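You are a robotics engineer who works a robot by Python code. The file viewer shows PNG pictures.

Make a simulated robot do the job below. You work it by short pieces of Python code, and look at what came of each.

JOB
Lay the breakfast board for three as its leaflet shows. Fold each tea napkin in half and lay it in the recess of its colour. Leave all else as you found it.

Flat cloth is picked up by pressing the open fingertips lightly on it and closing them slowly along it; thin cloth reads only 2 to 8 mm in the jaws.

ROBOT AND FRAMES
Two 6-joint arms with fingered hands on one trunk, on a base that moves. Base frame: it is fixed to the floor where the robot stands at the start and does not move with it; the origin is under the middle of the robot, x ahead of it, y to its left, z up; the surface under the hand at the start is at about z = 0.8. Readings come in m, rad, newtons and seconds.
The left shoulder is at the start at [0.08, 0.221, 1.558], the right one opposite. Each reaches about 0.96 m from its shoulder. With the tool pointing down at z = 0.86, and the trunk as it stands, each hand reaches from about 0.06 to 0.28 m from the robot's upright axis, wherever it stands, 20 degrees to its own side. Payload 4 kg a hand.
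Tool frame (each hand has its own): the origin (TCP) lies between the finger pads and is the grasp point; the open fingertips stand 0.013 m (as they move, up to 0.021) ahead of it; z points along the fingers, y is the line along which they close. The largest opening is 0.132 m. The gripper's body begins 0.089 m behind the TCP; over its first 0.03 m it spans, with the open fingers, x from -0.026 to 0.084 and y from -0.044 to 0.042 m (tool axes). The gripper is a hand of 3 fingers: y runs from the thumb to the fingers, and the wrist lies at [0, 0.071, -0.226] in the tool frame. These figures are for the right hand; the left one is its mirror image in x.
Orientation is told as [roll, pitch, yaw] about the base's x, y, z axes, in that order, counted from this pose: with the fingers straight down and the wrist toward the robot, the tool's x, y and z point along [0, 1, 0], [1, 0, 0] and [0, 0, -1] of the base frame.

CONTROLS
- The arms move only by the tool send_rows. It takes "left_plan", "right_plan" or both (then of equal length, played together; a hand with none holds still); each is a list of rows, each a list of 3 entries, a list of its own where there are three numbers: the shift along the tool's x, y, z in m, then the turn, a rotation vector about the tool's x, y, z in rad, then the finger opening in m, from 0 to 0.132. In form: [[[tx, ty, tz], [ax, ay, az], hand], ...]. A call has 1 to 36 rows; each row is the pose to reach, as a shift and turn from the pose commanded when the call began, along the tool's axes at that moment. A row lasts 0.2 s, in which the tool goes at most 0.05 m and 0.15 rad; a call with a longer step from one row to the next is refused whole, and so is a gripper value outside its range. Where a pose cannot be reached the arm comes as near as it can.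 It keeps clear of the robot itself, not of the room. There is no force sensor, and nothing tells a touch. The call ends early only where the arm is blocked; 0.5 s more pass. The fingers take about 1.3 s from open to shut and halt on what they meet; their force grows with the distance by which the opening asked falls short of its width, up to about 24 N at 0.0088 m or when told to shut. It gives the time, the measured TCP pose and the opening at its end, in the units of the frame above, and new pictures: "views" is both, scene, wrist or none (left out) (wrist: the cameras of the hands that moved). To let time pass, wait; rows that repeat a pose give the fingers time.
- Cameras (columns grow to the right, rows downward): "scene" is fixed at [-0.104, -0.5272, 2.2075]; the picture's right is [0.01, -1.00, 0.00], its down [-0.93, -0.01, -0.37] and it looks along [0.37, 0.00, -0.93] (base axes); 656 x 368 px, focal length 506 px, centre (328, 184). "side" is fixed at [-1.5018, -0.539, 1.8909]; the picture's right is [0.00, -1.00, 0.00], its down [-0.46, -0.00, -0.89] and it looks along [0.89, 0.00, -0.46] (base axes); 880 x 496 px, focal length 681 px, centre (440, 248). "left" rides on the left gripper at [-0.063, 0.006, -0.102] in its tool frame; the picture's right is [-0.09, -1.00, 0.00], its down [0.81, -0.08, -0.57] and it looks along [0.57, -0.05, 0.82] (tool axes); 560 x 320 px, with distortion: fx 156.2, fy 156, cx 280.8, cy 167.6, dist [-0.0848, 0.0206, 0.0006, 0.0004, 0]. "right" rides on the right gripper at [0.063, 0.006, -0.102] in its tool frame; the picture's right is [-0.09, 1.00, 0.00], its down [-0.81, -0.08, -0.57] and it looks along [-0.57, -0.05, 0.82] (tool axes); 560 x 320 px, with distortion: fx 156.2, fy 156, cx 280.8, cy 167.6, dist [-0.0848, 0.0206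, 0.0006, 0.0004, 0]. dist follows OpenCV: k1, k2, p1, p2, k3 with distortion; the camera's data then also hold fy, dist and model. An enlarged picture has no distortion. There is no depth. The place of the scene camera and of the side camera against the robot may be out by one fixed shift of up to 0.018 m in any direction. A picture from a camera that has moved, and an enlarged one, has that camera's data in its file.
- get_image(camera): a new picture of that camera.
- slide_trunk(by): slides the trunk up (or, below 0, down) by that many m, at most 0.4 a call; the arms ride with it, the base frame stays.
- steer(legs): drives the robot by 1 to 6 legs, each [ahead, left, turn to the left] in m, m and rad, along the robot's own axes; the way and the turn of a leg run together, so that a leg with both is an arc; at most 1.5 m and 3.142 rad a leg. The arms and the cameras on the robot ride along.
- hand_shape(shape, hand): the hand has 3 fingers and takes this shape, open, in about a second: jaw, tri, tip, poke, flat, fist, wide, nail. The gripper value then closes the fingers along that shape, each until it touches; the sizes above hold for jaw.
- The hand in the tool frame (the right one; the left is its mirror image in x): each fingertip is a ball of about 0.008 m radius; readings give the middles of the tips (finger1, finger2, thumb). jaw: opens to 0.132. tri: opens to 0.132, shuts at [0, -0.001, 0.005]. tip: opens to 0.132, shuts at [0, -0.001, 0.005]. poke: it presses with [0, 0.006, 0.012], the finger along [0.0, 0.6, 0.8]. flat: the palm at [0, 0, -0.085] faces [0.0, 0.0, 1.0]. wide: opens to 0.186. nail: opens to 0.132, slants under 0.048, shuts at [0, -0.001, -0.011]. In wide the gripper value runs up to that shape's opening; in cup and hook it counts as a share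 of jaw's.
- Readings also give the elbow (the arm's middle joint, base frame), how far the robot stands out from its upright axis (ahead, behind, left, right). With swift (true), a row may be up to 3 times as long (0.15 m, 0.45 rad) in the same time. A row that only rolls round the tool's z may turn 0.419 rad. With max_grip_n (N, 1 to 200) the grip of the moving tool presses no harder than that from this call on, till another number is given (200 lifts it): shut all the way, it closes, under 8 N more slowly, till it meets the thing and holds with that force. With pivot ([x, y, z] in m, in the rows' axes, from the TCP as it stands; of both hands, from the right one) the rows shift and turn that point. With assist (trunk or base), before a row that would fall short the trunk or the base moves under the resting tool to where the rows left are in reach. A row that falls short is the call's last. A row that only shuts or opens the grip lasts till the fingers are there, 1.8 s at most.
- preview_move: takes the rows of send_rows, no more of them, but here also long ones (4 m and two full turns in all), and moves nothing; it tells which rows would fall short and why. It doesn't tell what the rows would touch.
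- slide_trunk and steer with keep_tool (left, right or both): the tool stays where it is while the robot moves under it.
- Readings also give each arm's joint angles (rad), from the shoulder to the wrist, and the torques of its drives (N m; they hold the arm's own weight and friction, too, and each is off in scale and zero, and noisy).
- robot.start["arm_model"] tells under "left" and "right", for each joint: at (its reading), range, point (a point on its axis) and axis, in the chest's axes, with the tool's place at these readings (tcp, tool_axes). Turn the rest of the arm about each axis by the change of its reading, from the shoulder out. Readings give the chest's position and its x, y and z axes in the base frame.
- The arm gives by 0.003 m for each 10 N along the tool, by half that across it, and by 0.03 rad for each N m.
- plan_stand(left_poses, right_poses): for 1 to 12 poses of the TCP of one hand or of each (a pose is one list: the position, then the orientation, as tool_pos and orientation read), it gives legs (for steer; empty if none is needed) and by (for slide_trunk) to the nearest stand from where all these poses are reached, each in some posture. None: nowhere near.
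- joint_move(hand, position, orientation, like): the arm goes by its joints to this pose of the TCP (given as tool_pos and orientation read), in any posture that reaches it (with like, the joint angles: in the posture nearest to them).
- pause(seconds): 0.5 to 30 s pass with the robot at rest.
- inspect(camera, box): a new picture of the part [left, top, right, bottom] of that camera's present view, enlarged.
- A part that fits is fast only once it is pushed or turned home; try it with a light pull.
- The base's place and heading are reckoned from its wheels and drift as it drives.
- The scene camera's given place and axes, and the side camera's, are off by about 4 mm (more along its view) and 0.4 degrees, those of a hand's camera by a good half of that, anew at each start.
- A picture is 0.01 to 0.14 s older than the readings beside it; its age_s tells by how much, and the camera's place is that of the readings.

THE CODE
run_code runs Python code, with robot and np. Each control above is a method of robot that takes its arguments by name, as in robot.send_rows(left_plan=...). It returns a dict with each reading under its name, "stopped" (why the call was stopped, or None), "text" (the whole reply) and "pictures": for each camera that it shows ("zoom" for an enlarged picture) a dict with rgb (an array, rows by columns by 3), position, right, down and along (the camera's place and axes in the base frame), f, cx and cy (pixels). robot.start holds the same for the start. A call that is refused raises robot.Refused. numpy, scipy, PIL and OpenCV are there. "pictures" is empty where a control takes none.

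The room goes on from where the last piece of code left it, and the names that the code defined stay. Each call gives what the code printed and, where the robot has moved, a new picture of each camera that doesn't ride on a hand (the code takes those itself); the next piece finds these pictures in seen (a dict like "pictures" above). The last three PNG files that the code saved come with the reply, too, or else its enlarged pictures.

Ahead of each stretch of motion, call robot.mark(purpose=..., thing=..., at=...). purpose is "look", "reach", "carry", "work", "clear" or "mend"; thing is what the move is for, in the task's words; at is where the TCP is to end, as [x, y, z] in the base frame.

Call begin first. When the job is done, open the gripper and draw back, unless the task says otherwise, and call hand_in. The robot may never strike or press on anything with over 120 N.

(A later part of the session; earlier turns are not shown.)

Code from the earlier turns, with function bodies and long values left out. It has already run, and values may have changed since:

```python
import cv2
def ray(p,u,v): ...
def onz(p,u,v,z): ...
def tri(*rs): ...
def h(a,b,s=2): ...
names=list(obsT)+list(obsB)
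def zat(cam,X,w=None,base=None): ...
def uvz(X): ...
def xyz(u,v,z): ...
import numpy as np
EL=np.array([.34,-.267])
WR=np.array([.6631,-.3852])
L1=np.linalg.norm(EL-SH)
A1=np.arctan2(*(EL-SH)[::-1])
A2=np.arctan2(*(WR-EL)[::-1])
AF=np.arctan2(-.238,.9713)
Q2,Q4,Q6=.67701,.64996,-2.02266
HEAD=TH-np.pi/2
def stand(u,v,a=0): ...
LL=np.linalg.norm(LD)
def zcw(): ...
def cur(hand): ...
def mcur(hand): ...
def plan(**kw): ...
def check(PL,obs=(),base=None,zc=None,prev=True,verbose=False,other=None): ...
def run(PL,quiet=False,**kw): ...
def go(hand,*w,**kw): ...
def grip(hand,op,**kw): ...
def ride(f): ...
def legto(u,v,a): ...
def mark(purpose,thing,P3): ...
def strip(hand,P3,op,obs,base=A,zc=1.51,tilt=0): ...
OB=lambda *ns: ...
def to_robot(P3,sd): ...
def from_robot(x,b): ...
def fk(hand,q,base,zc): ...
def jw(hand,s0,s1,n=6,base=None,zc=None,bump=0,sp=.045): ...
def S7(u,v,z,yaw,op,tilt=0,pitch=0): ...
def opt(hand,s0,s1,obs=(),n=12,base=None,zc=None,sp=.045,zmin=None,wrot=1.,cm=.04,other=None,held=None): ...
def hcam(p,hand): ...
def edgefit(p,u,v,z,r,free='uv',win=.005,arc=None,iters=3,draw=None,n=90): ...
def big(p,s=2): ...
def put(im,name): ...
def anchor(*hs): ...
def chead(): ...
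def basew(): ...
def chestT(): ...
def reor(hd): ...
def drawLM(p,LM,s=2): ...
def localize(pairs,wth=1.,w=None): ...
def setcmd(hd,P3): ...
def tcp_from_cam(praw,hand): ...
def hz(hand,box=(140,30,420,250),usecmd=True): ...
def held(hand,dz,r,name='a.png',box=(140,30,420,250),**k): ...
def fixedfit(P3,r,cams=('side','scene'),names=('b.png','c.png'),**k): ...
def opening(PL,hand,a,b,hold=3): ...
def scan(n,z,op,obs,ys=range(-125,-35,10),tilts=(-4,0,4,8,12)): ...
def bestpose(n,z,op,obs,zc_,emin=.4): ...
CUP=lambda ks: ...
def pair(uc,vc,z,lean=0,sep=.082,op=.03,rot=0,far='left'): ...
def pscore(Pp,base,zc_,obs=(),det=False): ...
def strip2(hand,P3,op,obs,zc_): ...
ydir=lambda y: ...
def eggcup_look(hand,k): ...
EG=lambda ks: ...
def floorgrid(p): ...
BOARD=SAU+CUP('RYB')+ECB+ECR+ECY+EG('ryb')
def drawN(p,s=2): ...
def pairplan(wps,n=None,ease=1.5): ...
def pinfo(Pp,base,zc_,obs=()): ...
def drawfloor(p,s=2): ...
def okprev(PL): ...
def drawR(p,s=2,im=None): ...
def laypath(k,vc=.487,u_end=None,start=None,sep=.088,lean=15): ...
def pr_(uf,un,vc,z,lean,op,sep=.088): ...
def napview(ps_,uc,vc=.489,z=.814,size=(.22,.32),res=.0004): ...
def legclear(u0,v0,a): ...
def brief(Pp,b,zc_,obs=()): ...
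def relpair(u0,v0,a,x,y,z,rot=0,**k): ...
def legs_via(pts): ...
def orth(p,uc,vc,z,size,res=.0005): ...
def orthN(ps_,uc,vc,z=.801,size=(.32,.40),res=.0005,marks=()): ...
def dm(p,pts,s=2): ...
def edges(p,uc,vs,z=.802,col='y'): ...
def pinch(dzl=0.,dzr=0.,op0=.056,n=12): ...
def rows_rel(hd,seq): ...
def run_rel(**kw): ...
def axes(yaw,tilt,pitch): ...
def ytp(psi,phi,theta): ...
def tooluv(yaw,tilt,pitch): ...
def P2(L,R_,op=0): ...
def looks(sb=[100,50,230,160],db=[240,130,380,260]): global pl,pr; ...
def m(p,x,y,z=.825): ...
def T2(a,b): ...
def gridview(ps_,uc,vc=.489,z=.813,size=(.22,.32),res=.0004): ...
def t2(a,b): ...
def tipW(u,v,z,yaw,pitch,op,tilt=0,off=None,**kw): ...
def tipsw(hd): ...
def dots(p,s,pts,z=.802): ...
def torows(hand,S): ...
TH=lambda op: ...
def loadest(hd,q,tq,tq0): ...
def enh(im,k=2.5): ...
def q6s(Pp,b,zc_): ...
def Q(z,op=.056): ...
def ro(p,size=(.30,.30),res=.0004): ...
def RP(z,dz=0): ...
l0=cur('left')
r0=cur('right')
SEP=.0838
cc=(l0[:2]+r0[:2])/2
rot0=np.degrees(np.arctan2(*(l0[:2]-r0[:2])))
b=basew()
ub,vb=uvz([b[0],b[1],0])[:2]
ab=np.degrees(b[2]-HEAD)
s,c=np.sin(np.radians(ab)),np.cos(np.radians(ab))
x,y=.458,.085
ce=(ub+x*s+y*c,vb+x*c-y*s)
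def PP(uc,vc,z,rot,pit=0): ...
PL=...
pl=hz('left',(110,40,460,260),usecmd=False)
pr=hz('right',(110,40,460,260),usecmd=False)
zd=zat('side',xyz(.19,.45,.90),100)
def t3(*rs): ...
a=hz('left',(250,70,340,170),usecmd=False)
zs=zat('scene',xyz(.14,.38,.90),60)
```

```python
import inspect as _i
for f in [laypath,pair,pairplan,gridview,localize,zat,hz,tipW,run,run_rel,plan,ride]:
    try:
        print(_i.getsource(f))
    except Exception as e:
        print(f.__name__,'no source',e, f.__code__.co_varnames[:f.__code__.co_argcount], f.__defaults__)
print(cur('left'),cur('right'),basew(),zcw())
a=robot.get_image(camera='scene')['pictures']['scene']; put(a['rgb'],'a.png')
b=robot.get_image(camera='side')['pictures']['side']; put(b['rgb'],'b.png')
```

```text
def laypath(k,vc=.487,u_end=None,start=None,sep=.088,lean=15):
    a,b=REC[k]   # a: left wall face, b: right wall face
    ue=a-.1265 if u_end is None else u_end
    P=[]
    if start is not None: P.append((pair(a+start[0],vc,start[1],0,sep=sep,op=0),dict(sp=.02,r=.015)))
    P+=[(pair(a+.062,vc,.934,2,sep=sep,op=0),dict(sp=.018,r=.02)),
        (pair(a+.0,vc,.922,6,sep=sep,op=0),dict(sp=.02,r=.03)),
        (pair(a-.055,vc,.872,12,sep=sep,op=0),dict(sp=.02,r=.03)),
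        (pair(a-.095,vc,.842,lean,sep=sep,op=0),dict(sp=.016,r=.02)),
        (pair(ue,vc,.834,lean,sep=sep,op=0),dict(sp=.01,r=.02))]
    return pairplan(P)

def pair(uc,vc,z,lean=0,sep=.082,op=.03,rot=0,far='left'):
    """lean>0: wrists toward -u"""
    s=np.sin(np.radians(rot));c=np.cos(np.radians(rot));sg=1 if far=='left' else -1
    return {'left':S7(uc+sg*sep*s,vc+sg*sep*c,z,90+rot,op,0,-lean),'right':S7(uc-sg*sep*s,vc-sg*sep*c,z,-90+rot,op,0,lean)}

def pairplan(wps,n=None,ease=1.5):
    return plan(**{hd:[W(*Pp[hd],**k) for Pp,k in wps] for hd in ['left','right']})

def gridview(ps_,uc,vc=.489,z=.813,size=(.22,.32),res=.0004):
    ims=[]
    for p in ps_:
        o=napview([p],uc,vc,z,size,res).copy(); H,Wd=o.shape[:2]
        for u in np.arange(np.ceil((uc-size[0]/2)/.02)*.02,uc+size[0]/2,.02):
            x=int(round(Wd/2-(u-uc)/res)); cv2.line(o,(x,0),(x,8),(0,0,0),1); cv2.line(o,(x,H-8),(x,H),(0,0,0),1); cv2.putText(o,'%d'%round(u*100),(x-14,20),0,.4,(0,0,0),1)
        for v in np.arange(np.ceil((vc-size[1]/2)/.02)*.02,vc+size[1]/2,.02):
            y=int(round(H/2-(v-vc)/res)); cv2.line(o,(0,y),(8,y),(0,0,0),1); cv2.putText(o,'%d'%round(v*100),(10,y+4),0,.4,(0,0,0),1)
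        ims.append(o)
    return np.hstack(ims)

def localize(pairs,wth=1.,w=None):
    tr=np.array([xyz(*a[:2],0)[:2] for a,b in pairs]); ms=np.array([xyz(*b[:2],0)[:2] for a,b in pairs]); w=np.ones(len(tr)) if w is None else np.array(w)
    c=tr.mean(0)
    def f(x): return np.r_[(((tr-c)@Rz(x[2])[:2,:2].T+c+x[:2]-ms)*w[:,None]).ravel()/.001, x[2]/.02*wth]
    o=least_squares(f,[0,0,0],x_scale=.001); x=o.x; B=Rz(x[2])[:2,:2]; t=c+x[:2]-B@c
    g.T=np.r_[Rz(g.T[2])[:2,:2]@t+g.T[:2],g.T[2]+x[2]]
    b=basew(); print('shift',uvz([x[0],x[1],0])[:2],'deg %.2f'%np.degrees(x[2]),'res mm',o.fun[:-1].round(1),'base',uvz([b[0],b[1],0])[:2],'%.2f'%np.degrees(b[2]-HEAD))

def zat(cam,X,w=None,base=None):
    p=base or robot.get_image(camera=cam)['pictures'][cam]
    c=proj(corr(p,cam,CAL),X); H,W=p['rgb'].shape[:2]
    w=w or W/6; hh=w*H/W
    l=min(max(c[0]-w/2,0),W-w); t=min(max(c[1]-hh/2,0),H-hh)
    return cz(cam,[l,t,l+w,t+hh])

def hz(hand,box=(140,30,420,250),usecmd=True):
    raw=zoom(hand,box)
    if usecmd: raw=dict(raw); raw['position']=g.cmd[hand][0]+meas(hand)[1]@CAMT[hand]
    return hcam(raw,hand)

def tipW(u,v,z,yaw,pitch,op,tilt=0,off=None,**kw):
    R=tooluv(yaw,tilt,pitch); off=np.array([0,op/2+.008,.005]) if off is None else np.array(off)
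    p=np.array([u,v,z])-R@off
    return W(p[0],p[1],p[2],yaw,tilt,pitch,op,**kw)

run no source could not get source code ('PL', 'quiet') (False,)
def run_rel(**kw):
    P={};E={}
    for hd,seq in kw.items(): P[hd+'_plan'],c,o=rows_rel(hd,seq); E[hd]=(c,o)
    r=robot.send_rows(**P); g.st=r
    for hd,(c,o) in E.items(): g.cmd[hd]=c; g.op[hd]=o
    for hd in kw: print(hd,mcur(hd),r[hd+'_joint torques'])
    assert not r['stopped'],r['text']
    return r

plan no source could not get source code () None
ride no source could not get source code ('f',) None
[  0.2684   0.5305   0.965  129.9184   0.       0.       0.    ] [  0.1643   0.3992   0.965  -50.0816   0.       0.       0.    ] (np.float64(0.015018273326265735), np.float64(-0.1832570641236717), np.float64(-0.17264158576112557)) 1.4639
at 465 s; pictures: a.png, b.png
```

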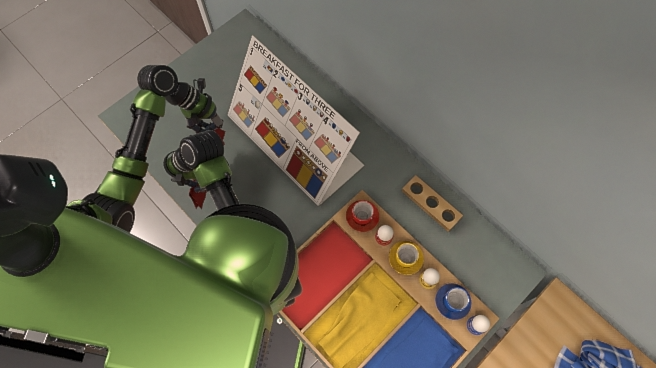

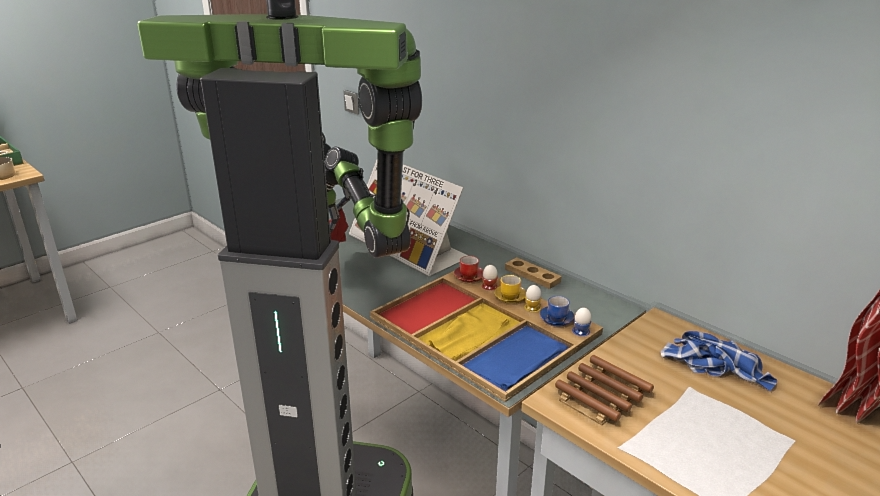

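```python
L=hz('left',(140,30,420,250),usecmd=False); R=hz('right',(140,30,420,250),usecmd=False)
put(L['rgb'],'a.png'); put(R['rgb'],'b.png')
print(L['rgb'].shape)
Lf=robot.get_image(camera='left')['pictures']['left']; Rf=robot.get_image(camera='right')['pictures']['right']
put(np.vstack([cv2.resize(Lf['rgb'],None,fx=2,fy=2),cv2.resize(Rf['rgb'],None,fx=2,fy=2)]),'c.png')
print(mcur('left'),mcur('right'))
print(tipsw('left'),tipsw('right'))
```

```text
(318, 560, 3)
[  0.2699   0.5292   0.965  129.807    0.2292   0.1719   0.0029] [  0.164    0.4004   0.9656 -49.4705  -0.1146   0.1719   0.0073]
[[0.2815 0.5342 0.9622]
 [0.2645 0.5186 0.9631]
 [0.2691 0.5301 0.9658]] [[0.1672 0.4138 0.9623]
 [0.1513 0.3956 0.9628]
 [0.1678 0.397  0.9661]]
at 465 s; pictures: a.png, b.png, c.png
```

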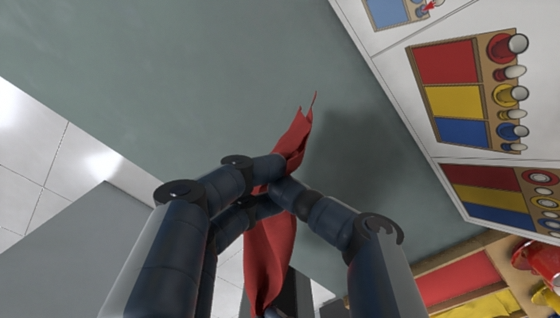

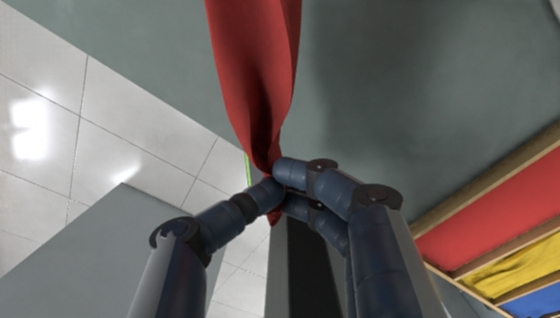

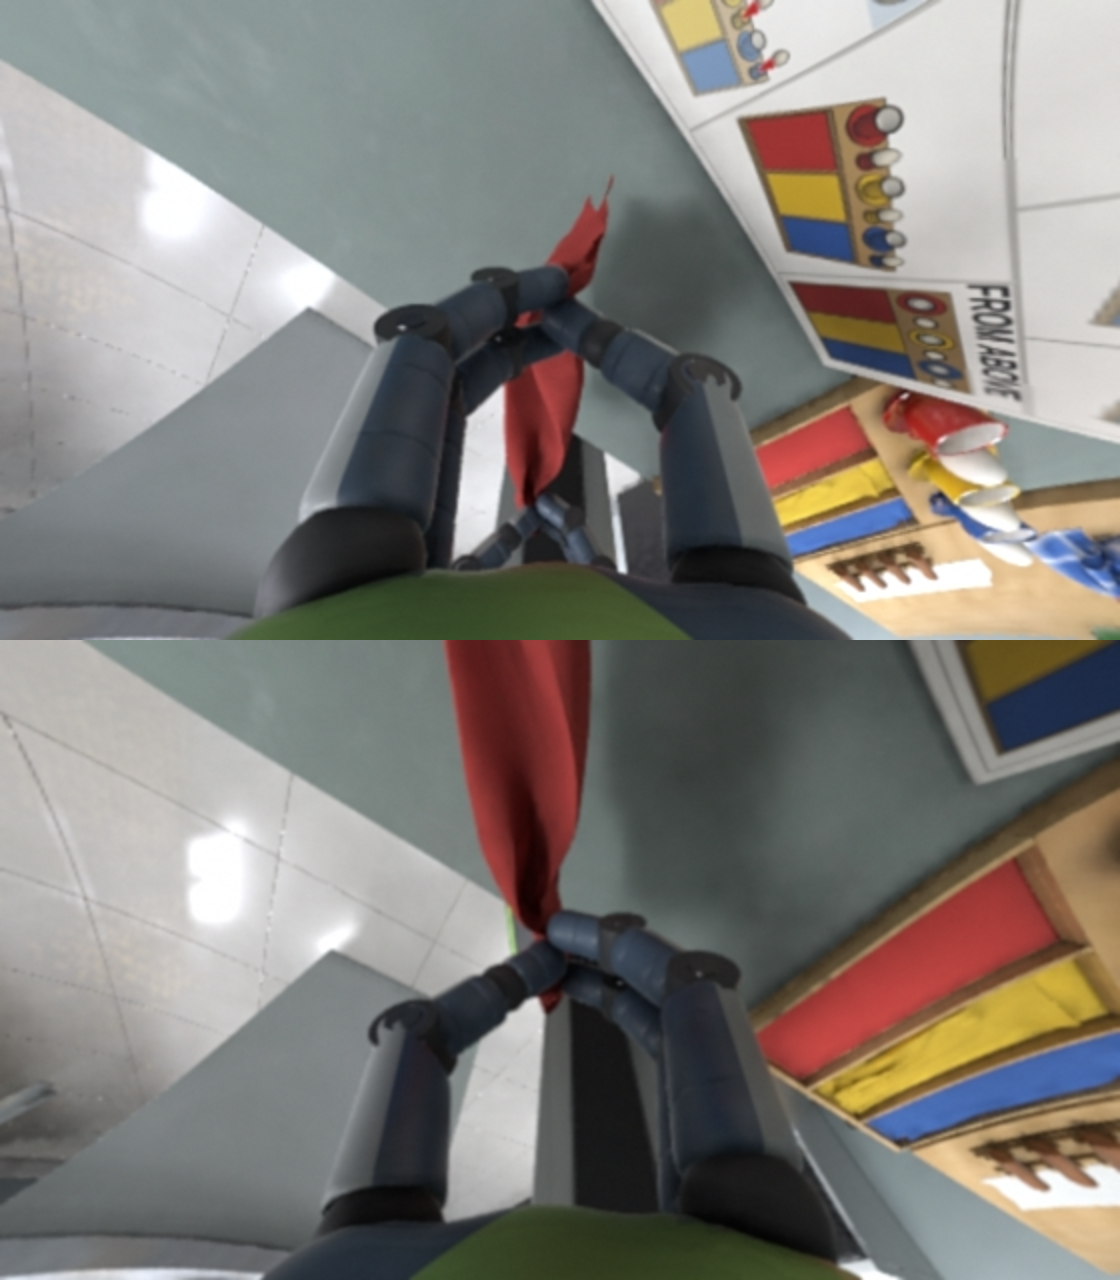

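```python
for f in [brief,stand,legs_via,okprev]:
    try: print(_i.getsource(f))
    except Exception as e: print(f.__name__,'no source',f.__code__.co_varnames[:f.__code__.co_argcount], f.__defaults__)
print(uvz([-0.104,-0.5272,2.2075]),uvz([-1.5018,-0.539,1.8909]))
vc=.489
PS=[pair(-.05,vc,.965,0,sep=.0838,op=0),pair(-.15,vc,.972,0,sep=.0838,op=0),pair(-.26,vc,.95,0,sep=.0838,op=0),pair(-.26,vc,.895,-3,sep=.0838,op=0),pair(-.21,vc,.87,-6,sep=.0838,op=0),pair(-.17,vc,.834,-10,sep=.0838,op=0),pair(-.17,vc,.82,0,sep=.0838,op=.04)]
for u0 in [-.135,-.165,-.2,-.24,-.28]:
    print('u0',u0)
    for Pp in PS:
        print('  ',brief(Pp,stand(u0,.032,0),1.466,BOARD))
```

```text
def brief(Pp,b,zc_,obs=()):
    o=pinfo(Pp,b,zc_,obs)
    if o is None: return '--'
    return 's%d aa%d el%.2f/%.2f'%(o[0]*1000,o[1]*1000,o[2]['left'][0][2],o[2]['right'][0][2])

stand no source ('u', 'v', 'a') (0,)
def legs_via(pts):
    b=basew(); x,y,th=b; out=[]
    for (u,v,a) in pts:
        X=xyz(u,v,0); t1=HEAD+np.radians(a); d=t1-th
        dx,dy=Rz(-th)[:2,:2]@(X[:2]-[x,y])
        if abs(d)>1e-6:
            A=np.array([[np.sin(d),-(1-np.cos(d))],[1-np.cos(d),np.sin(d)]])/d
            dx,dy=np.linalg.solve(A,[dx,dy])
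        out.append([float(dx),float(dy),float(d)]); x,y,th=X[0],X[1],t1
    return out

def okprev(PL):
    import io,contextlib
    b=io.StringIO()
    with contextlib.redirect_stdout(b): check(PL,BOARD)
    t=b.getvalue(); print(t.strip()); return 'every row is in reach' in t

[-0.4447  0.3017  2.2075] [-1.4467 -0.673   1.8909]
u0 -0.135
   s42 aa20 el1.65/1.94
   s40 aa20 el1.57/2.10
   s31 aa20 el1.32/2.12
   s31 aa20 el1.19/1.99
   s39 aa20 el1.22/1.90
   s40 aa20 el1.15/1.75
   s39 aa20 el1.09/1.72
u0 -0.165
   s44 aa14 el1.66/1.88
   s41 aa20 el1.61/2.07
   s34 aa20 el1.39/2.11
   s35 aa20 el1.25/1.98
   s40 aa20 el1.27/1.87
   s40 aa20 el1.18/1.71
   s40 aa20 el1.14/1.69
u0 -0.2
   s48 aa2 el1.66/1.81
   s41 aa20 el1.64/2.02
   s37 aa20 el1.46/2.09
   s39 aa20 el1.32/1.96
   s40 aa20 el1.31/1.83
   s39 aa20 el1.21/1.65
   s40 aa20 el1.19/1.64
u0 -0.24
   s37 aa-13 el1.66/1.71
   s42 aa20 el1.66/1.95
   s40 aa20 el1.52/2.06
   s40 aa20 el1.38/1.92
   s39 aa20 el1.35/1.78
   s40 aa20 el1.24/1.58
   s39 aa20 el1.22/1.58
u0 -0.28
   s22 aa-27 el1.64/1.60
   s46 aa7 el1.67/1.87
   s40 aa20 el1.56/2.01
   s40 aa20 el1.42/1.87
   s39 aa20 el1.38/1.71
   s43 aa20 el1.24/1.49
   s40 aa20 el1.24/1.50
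at 465 s; pictures: none, as the robot has not moved
```

```python
mark('carry','red tea napkin',(-.075,.49,.965))
legs=legs_via([(-.16,.032,0)]); print(legs)
r=ride(lambda: robot.steer(legs=legs))
b=basew(); print(uvz([b[0],b[1],0]),np.degrees(b[2]-HEAD))
print(mcur('left'),mcur('right'))
Lf=robot.get_image(camera='left')['pictures']['left']; Rf=robot.get_image(camera='right')['pictures']['right']
put(np.vstack([cv2.resize(Lf['rgb'],None,fx=2,fy=2),cv2.resize(Rf['rgb'],None,fx=2,fy=2)]),'c.png')
```

```text
[[-0.11827404373580558, -0.006816234898553241, -0.6181670983175052]]
stopped None base uv [-0.1635  0.0352] a 0.36 zc 1.4681
[-0.1635  0.0352  0.    ] 0.35890468535182724
[-0.0678  0.5737  0.9646 94.742   0.2292  0.1719  0.0012] [ -0.0801   0.4069   0.9652 -84.5355  -0.4011   0.0573   0.0072]
at 470 s; pictures: scene, side, c.png
```

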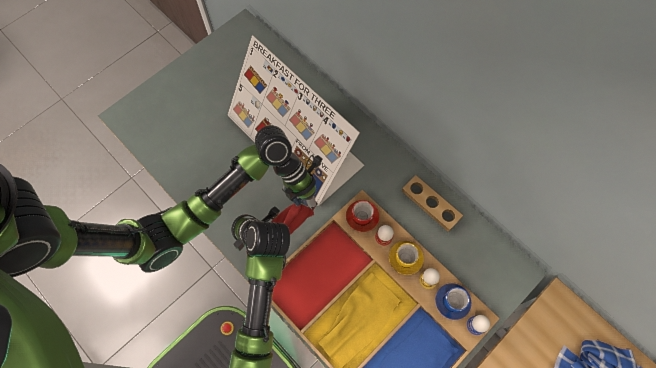

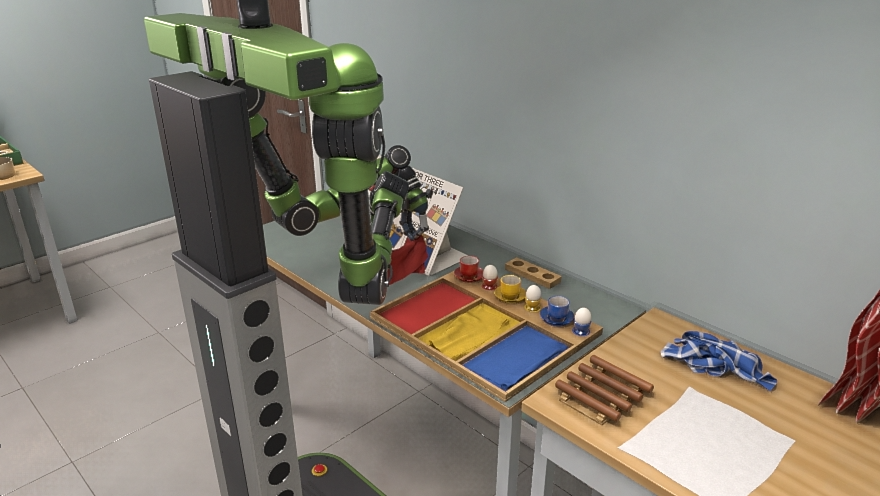

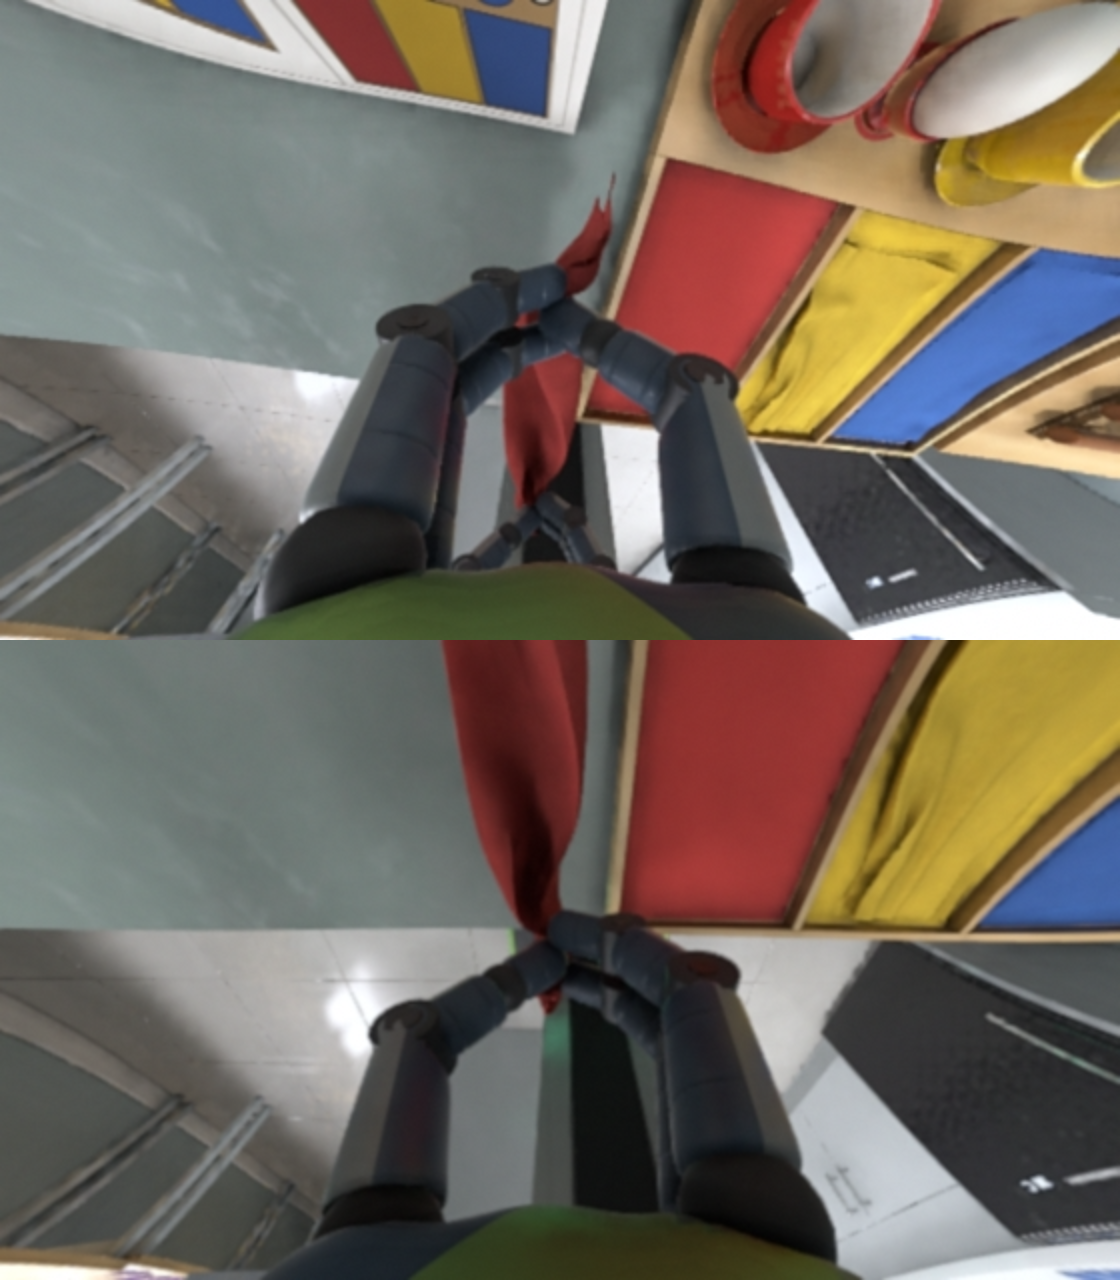

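```python
S=zat('side',xyz(-.08,.5,.89),147); C=zat('scene',xyz(-.1,.5,.87),130)
put(S['rgb'],'a.png'); put(big(C['rgb'],2) if False else cv2.resize(C['rgb'],None,fx=2,fy=2,interpolation=cv2.INTER_CUBIC),'b.png')
L=hz('left',(250,40,460,160),usecmd=False); R=hz('right',(200,20,440,160),usecmd=False)
put(np.vstack([cv2.resize(L['rgb'],None,fx=2,fy=2,interpolation=cv2.INTER_CUBIC),cv2.resize(R['rgb'],None,fx=2,fy=2,interpolation=cv2.INTER_CUBIC)]),'c.png')
print(S['rgb'].shape,C['rgb'].shape,L['rgb'].shape,R['rgb'].shape)
```

```text
(496, 880, 3) (368, 656, 3) (318, 560, 3) (318, 560, 3)
at 471 s; pictures: a.png, b.png, c.png
```

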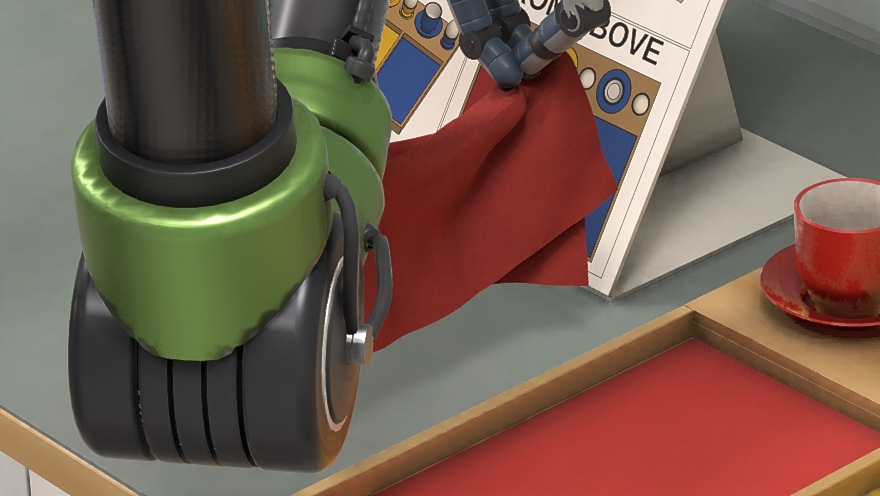

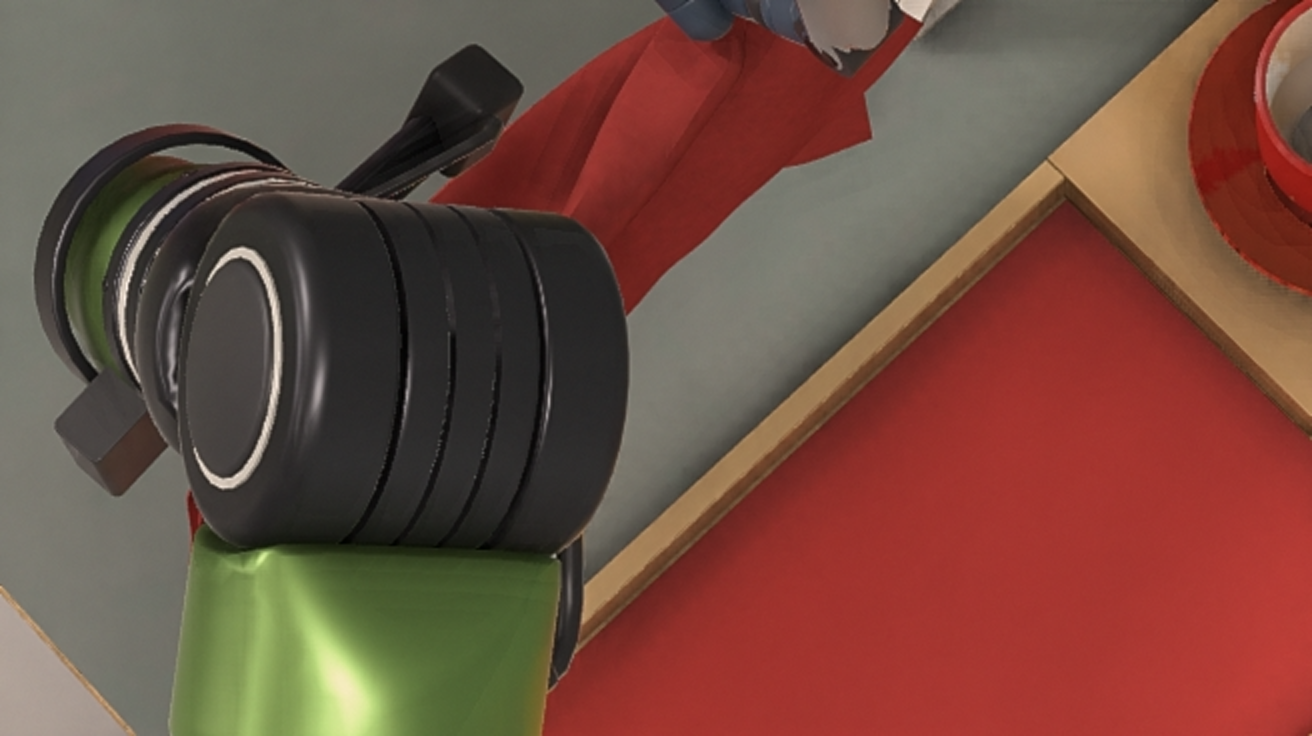

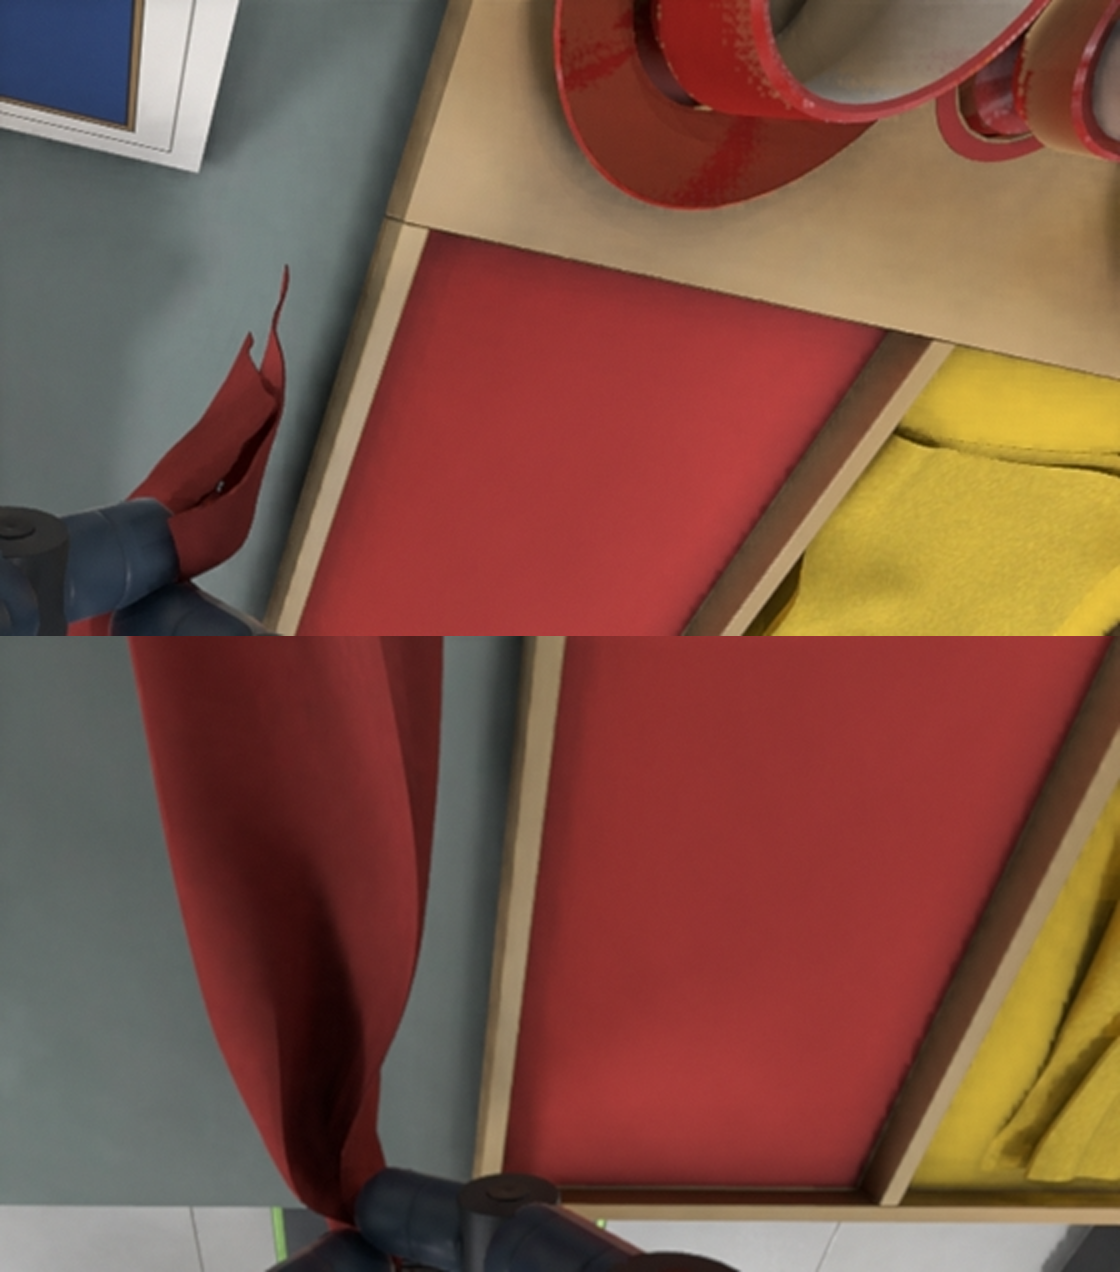

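```python
a=m(L,430,229); b_=m(L,931,340); c_=m(R,880,567); d_=m(R,898,569)
print(a,b_,c_,d_)
print('long',t3(ray(S,588,286),ray(L,*h(250,333))),t3(ray(C,*h(872,139)),ray(L,*h(250,333))),t3(ray(S,588,286),ray(C,*h(872,139))))
print('short',t3(ray(S,619,187),ray(L,*h(287,265))))
print('scene corner',m(C,1068,178), 'side corner',uvz(onz(S,694,311,.825)))
print(mcur('left'),mcur('right'))
```

```text
[-0.1302  0.6304  0.825 ] [-0.2886  0.6296  0.825 ] [-0.2902  0.3525  0.825 ] [-0.2982  0.3516  0.825 ]
long (array([-0.0849,  0.5959,  0.8348]), array([0.0017, 0.0017])) (array([-0.0848,  0.5961,  0.8359]), array([0.0017, 0.0017])) (array([-0.0832,  0.5952,  0.8344]), array([0., 0.]))
short (array([-0.0834,  0.6194,  0.8841]), array([0.0013, 0.0013]))
scene corner [-0.128   0.6292  0.825 ] side corner [-0.1287  0.628   0.825 ]
[-0.0678  0.5737  0.9646 94.742   0.2292  0.1719  0.0012] [ -0.0801   0.4069   0.9652 -84.5355  -0.4011   0.0573   0.0072]
at 471 s; pictures: none, as the robot has not moved
```

```python
localize([((-.128,.627),a),((-.288,.627),b_),((-.288,.351),c_),((-.296,.351),d_)])
def match(pA,ptA,pB,poly):
    best=None
    for i in range(len(poly)-1):
        for t in np.linspace(0,1,41):
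            q=np.array(poly[i])*(1-t)+np.array(poly[i+1])*t
            X,e=t3(ray(pA,*ptA),ray(pB,*q))
            if best is None or e[0]<best[1]: best=(X,e[0],q)
    return best
polyC=[h(925,25),h(865,92),h(783,168),h(735,208),h(700,243),h(665,275),h(627,310),h(560,370)]
for pt in [(590,215),(540,252),(495,283),(450,315),(410,335),(380,350)]:
    print(pt,match(S,pt,C,polyC))
print('long edge')
for pt in [(560,285),(530,284),(500,283)]:
    print(pt,match(S,pt,C,[h(872,139),h(783,168),h(700,195)]), [uvz(ray(S,*pt)[0]+ray(S,*pt)[1]*((uu-uvz(ray(S,*pt)[0])[0])/(uvz(ray(S,*pt)[0]+ray(S,*pt)[1])[0]-uvz(ray(S,*pt)[0])[0]))) for uu in (-.06,-.075)])
R2=hz('right',(235,140,325,200),usecmd=False); L2=hz('left',(215,165,335,270),usecmd=False); R3=hz('right',(190,0,330,80),usecmd=False)
put(np.vstack([enh(big(R2),1.5),enh(big(R3),1.5)]),'a.png'); put(enh(big(L2),1.5),'b.png')
```

```text
shift [-0.0018  0.002 ] deg -0.00 res mm [-0.7  1.2 -1.3 -0.4  0.7 -0.1  1.3 -0.7] base [-0.1617  0.0332] 0.36
(590, 215) (array([-0.082 ,  0.5984,  0.8749]), np.float64(0.0001), array([437.   ,  40.975]))
(540, 252) (array([-0.0803,  0.5644,  0.8654]), np.float64(0.0), array([390.3,  85. ]))
(495, 283) (array([-0.0781,  0.535 ,  0.8578]), np.float64(0.0001), array([349.5625, 121.9   ]))
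(450, 315) (array([-0.0761,  0.506 ,  0.8498]), np.float64(0.0001), array([309.3125, 158.75  ]))
(410, 335) (array([-0.0736,  0.4835,  0.846 ]), np.float64(0.0019), array([280., 185.]))
(380, 350) (array([-0.0656,  0.4797,  0.835 ]), np.float64(0.0092), array([280., 185.]))
long edge
(560, 285) (array([-0.0778,  0.5805,  0.8386]), np.float64(0.0001), array([410.4125,  77.8375])) [array([-0.06  ,  0.5967,  0.825 ]), array([-0.075 ,  0.5829,  0.8365])]
(530, 284) (array([-0.072 ,  0.5646,  0.8431]), np.float64(0.0), array([382.1625,  87.0375])) [array([-0.06  ,  0.5754,  0.834 ]), array([-0.075 ,  0.5619,  0.8454])]
(500, 283) (array([-0.0662,  0.5489,  0.8476]), np.float64(0.0), array([354.15,  96.15])) [array([-0.06  ,  0.5545,  0.8428]), array([-0.075 ,  0.5412,  0.8542])]
at 471 s; pictures: a.png, b.png
```

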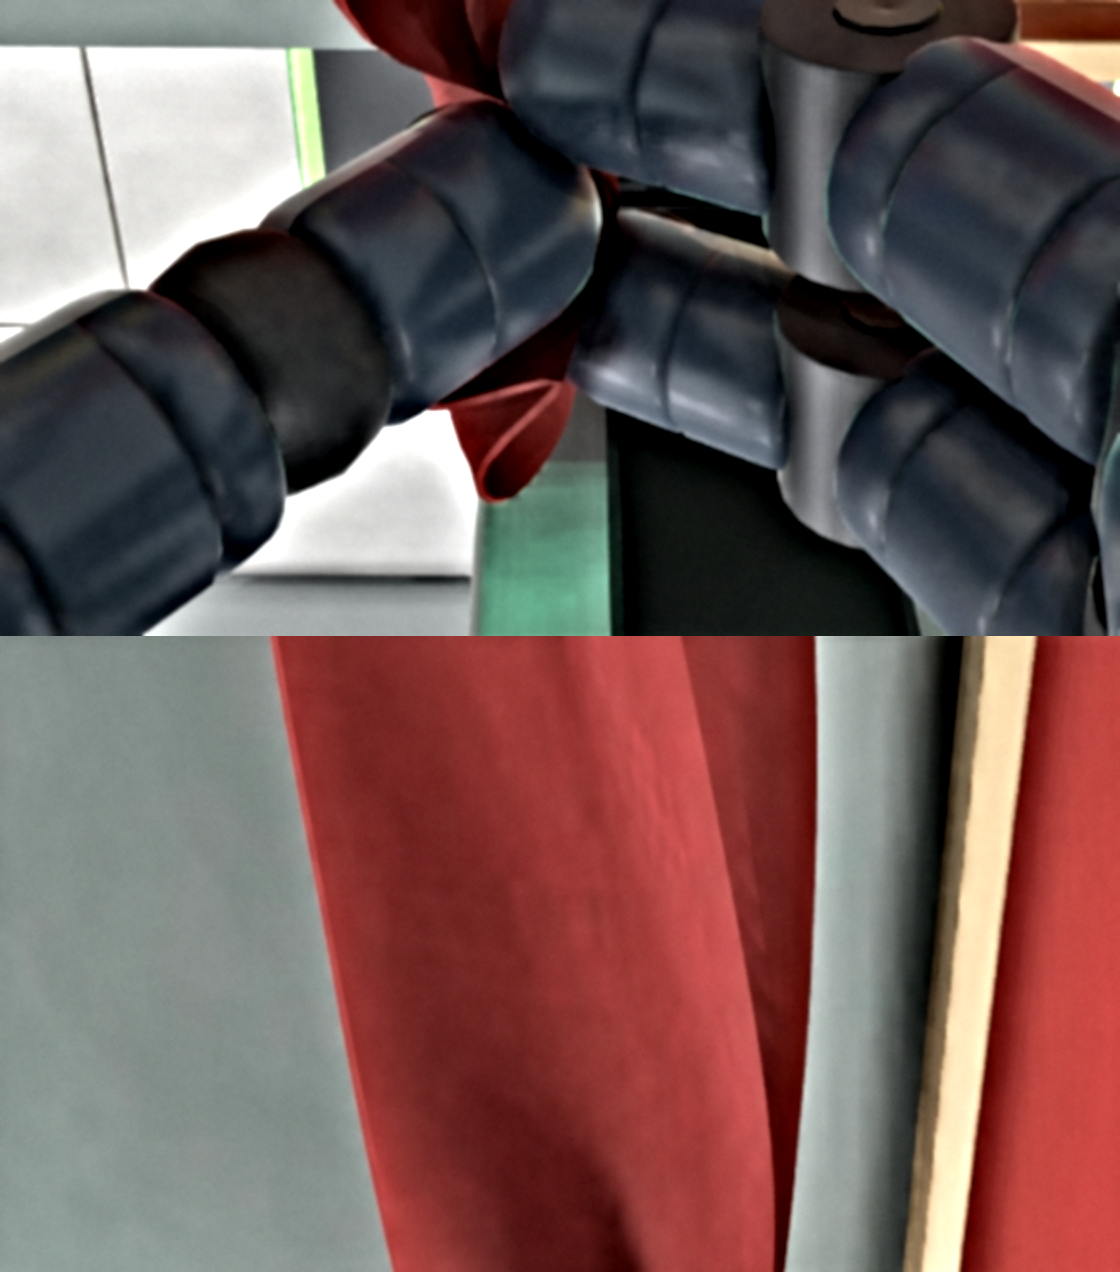

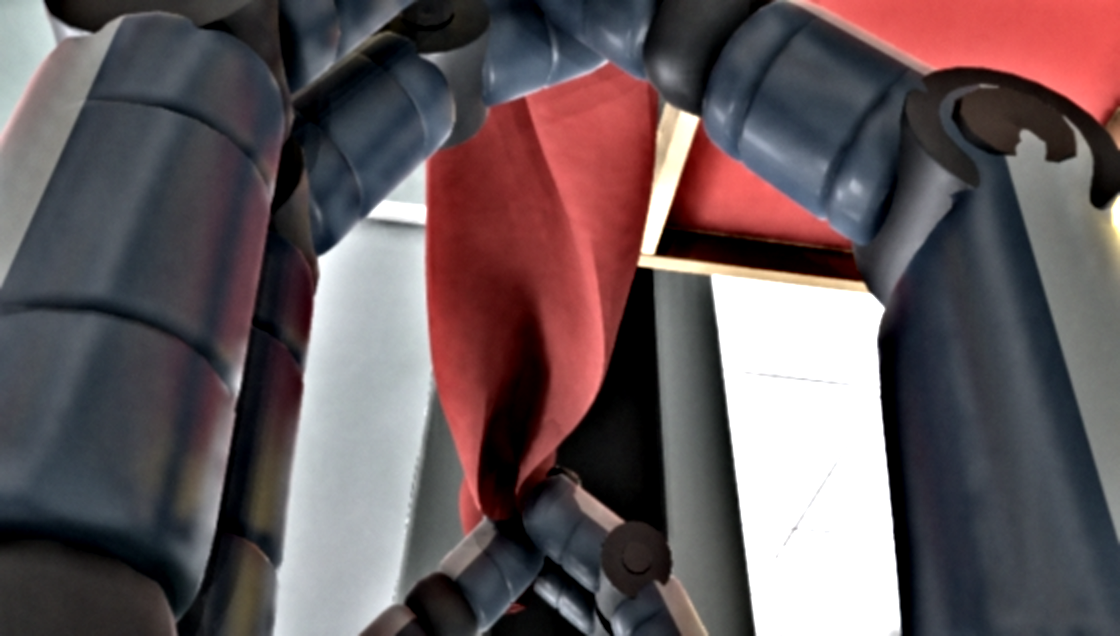

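```python
def PQ(uc,vc,z,lean=0,rot=0,sep=.0838,op=0,dzl=0,dzr=0):
    P=pair(uc,vc,z,lean,sep=sep,op=op,rot=rot)
    P['left'][3]+=1.0; P['right'][3]+=1.0; P['left'][2]+=dzl; P['right'][2]+=dzr
    return P
print(cur('left'),cur('right'))
PL=pairplan([(PQ(-.11,.488,.978,0,3),dict(sp=.018,r=.02)),(PQ(-.20,.486,.975,0,1),dict(sp=.022,r=.02)),(PQ(-.252,.486,.962,0,0),dict(sp=.016,r=.02))])
print(len(PL['left'])); print(PL['left'].round(3))
assert okprev(PL)
mark('carry','red tea napkin',(-.252,.486,.962))
run(PL)
S=zat('side',xyz(-.25,.49,.88),147); C=zat('scene',xyz(-.25,.49,.87),150)
put(S['rgb'],'a.png'); put(big(C),'b.png')
L=hz('left',(140,30,420,250),usecmd=False); R=hz('right',(140,30,420,250),usecmd=False)
put(np.vstack([big(L),big(R)]),'c.png')
```

```text
[-0.0691  0.5742  0.9652 94.8598  0.      0.      0.    ] [ -0.0789   0.4069   0.9652 -85.1402   0.       0.       0.    ]
12
[[-0.074  0.574  0.967 94.736  0.     0.     0.   ]
 [-0.089  0.573  0.972 94.397  0.     0.     0.   ]
 [-0.106  0.572  0.976 94.001  0.     0.     0.   ]
 [-0.126  0.571  0.977 93.572  0.     0.     0.   ]
 [-0.146  0.571  0.977 93.132  0.     0.     0.   ]
 [-0.166  0.57   0.976 92.693  0.     0.     0.   ]
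 [-0.186  0.57   0.975 92.262  0.     0.     0.   ]
 [-0.204  0.57   0.973 91.9    0.     0.     0.   ]
 [-0.22   0.57   0.97  91.608  0.     0.     0.   ]
 [-0.234  0.57   0.966 91.338  0.     0.     0.   ]
 [-0.247  0.57   0.963 91.09   0.     0.     0.   ]
 [-0.252  0.57   0.962 91.     0.     0.     0.   ]]
Traceback (most recent call last):
  File "code240", line 8, in <module>
    assert okprev(PL)
           ~~~~~~^^^^
  File "code94", line 4, in okprev
    with contextlib.redirect_stdout(b): check(PL,BOARD)
                                        ~~~~~^^^^^^^^^^
TypeError: unsupported operand type(s) for +: 'float' and 'dict'
at 471 s; pictures: none, as the robot has not moved
```

```python
import traceback,types
try: check(PL,BOARD)
except Exception: traceback.print_exc()
def names(f,seen=None):
    seen=set() if seen is None else seen
    def cn(co):
        s=set(co.co_names)
        for c in co.co_consts:
            if isinstance(c,types.CodeType): s|=cn(c)
        return s
    for n in cn(f.__code__):
        if n in globals() and n not in seen:
            seen.add(n)
            if isinstance(globals()[n],types.FunctionType): names(globals()[n],seen)
    return seen
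print({n:type(globals()[n]).__name__ for n in names(check) if not isinstance(globals()[n],(types.FunctionType,types.ModuleType))})
print({n:type(globals()[n]).__name__ for n in names(run) if not isinstance(globals()[n],(types.FunctionType,types.ModuleType))})
```

```text
Traceback (most recent call last):
  File "code241", line 2, in <module>
    try: check(PL,BOARD)
         ~~~~~^^^^^^^^^^
  File "<string>", line 63, in check
  File "<string>", line 42, in evalp
  File "<string>", line 28, in ik
TypeError: unsupported operand type(s) for +: 'float' and 'dict'
{'ZZ': 'ndarray', 'LO': 'ndarray', 'g': 'G', 'Rot': 'type', 'yaw': 'int', 'WALL': 'float', 'U': 'ndarray', 'robot': 'Robot', 'WT': 'ndarray', 'HI': 'ndarray', 'L2': 'dict', 'op': 'float', 'L1': 'float64', 'r_': 'tuple', 'Q4': 'float', 'RFT': 'ndarray', 'T': 'ndarray', 'LL': 'float64', 'SGN2': 'int', 'MY': 'ndarray', 'V': 'ndarray', 'c_': 'ndarray', 'AF': 'float64', 'SH': 'ndarray', 'st': 'dict', 'HEAD': 'float64', 'dz': 'float', 'A1': 'float64', 'A2': 'float64', 'Q2': 'float', 'MX': 'ndarray', 'LD': 'ndarray', 'R0': 'ndarray'}
{'ZZ': 'ndarray', 'g': 'G', 'Rot': 'type', 'yaw': 'int', 'U': 'ndarray', 'robot': 'Robot', 'op': 'float', 'r_': 'tuple', 'T': 'ndarray', 'V': 'ndarray', 'st': 'dict', 'HEAD': 'float64', 'dz': 'float', 'R0': 'ndarray'}
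at 471 s; pictures: none, as the robot has not moved
```

```python
import linecache,re
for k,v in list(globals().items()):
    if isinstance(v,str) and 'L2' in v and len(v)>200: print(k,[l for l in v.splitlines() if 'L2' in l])
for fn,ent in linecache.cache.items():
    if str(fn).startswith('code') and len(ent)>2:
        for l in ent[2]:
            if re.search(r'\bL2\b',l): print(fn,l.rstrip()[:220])
print(L1,LL,AF,A1,A2,Q2,Q4)
```

```text
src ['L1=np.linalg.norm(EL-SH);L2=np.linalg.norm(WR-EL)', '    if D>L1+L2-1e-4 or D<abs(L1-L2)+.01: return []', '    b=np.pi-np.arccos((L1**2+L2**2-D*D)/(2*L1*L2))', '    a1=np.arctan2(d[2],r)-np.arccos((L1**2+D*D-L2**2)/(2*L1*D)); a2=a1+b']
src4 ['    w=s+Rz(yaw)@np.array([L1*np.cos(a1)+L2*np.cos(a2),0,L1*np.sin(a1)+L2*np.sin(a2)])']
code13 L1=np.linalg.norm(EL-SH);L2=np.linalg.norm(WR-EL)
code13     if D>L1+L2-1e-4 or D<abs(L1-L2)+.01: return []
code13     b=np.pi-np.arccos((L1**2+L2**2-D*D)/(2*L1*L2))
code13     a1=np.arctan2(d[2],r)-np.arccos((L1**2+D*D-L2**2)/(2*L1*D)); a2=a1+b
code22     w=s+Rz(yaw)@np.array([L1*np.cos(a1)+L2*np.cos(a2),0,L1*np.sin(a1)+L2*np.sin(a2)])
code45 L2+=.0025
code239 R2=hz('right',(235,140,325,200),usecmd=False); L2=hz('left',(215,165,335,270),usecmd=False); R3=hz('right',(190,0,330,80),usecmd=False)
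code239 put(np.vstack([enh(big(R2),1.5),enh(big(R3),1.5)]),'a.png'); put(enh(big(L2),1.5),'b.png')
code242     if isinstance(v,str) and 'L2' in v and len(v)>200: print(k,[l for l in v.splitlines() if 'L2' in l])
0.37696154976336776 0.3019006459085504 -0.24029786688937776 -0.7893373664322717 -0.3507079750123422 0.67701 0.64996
at 471 s; pictures: none, as the robot has not moved
```

```python
L2=np.linalg.norm(WR-EL)+.0025; print(L2)
assert okprev(PL)
mark('carry','red tea napkin',(-.252,.486,.962))
run(PL)
def look4(uc=-.23):
    global pS,pC,pL,pR
    pS=zat('side',xyz(uc,.49,.87),147); pC=zat('scene',xyz(uc,.49,.85),170)
    put(pS['rgb'],'a.png'); put(big(pC),'b.png')
    pL=hz('left',(140,30,460,212),usecmd=False); pR=hz('right',(140,30,460,212),usecmd=False)
    put(np.vstack([big(pL),big(pR)]),'c.png')
look4(-.25)
```

```text
0.3465419305840496
left 12 rows {'wall': (311, 1), 'leaf': (103, 1), 'table': (163, 1), 'col': (110, 7), 'obj': (100, 12)} jm [1.38 1.4  0.89 2.18 0.3  0.88] |q6|min 1.48 dq 0.04
right 12 rows {'wall': (478, 1), 'leaf': (238, 1), 'table': (186, 1), 'col': (34, 12), 'obj': (239, 12)} jm [1.23 0.96 0.41 2.16 0.24 0.75] |q6|min 1.56 dq 0.05
arm-arm 20 mm row 4
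preview: every row is in reach
left meas [-0.2493  0.5675  0.9631 90.8472  0.1719  0.0573  0.0014] err [ 0.0027 -0.0023  0.0011 -0.1528  0.1719  0.0573] 
   tips [[-0.012, 0.0061, 0.0036], [0.0116, 0.0026, 0.0019], [-0.0006, 0.0013, -0.0012]] q [-0.489, 0.382, 0.0, 1.459, 0.604, -1.482, 2.126] zc 1.4676
right meas [ -0.2519   0.4028   0.9608 -88.603   -0.2865  -0.       0.0072] err [ 0.0001  0.0006 -0.0012  0.397  -0.2865 -0.    ] 
   tips [[0.0123, 0.0063, 0.0033], [-0.0119, 0.0066, 0.0028], [-0.0001, -0.0051, -0.0005]] q [-0.192, -0.185, 0.0, 2.147, 0.702, -1.765, 1.955] zc 1.4676
at 475 s; pictures: scene, side, a.png, b.png, c.png
```

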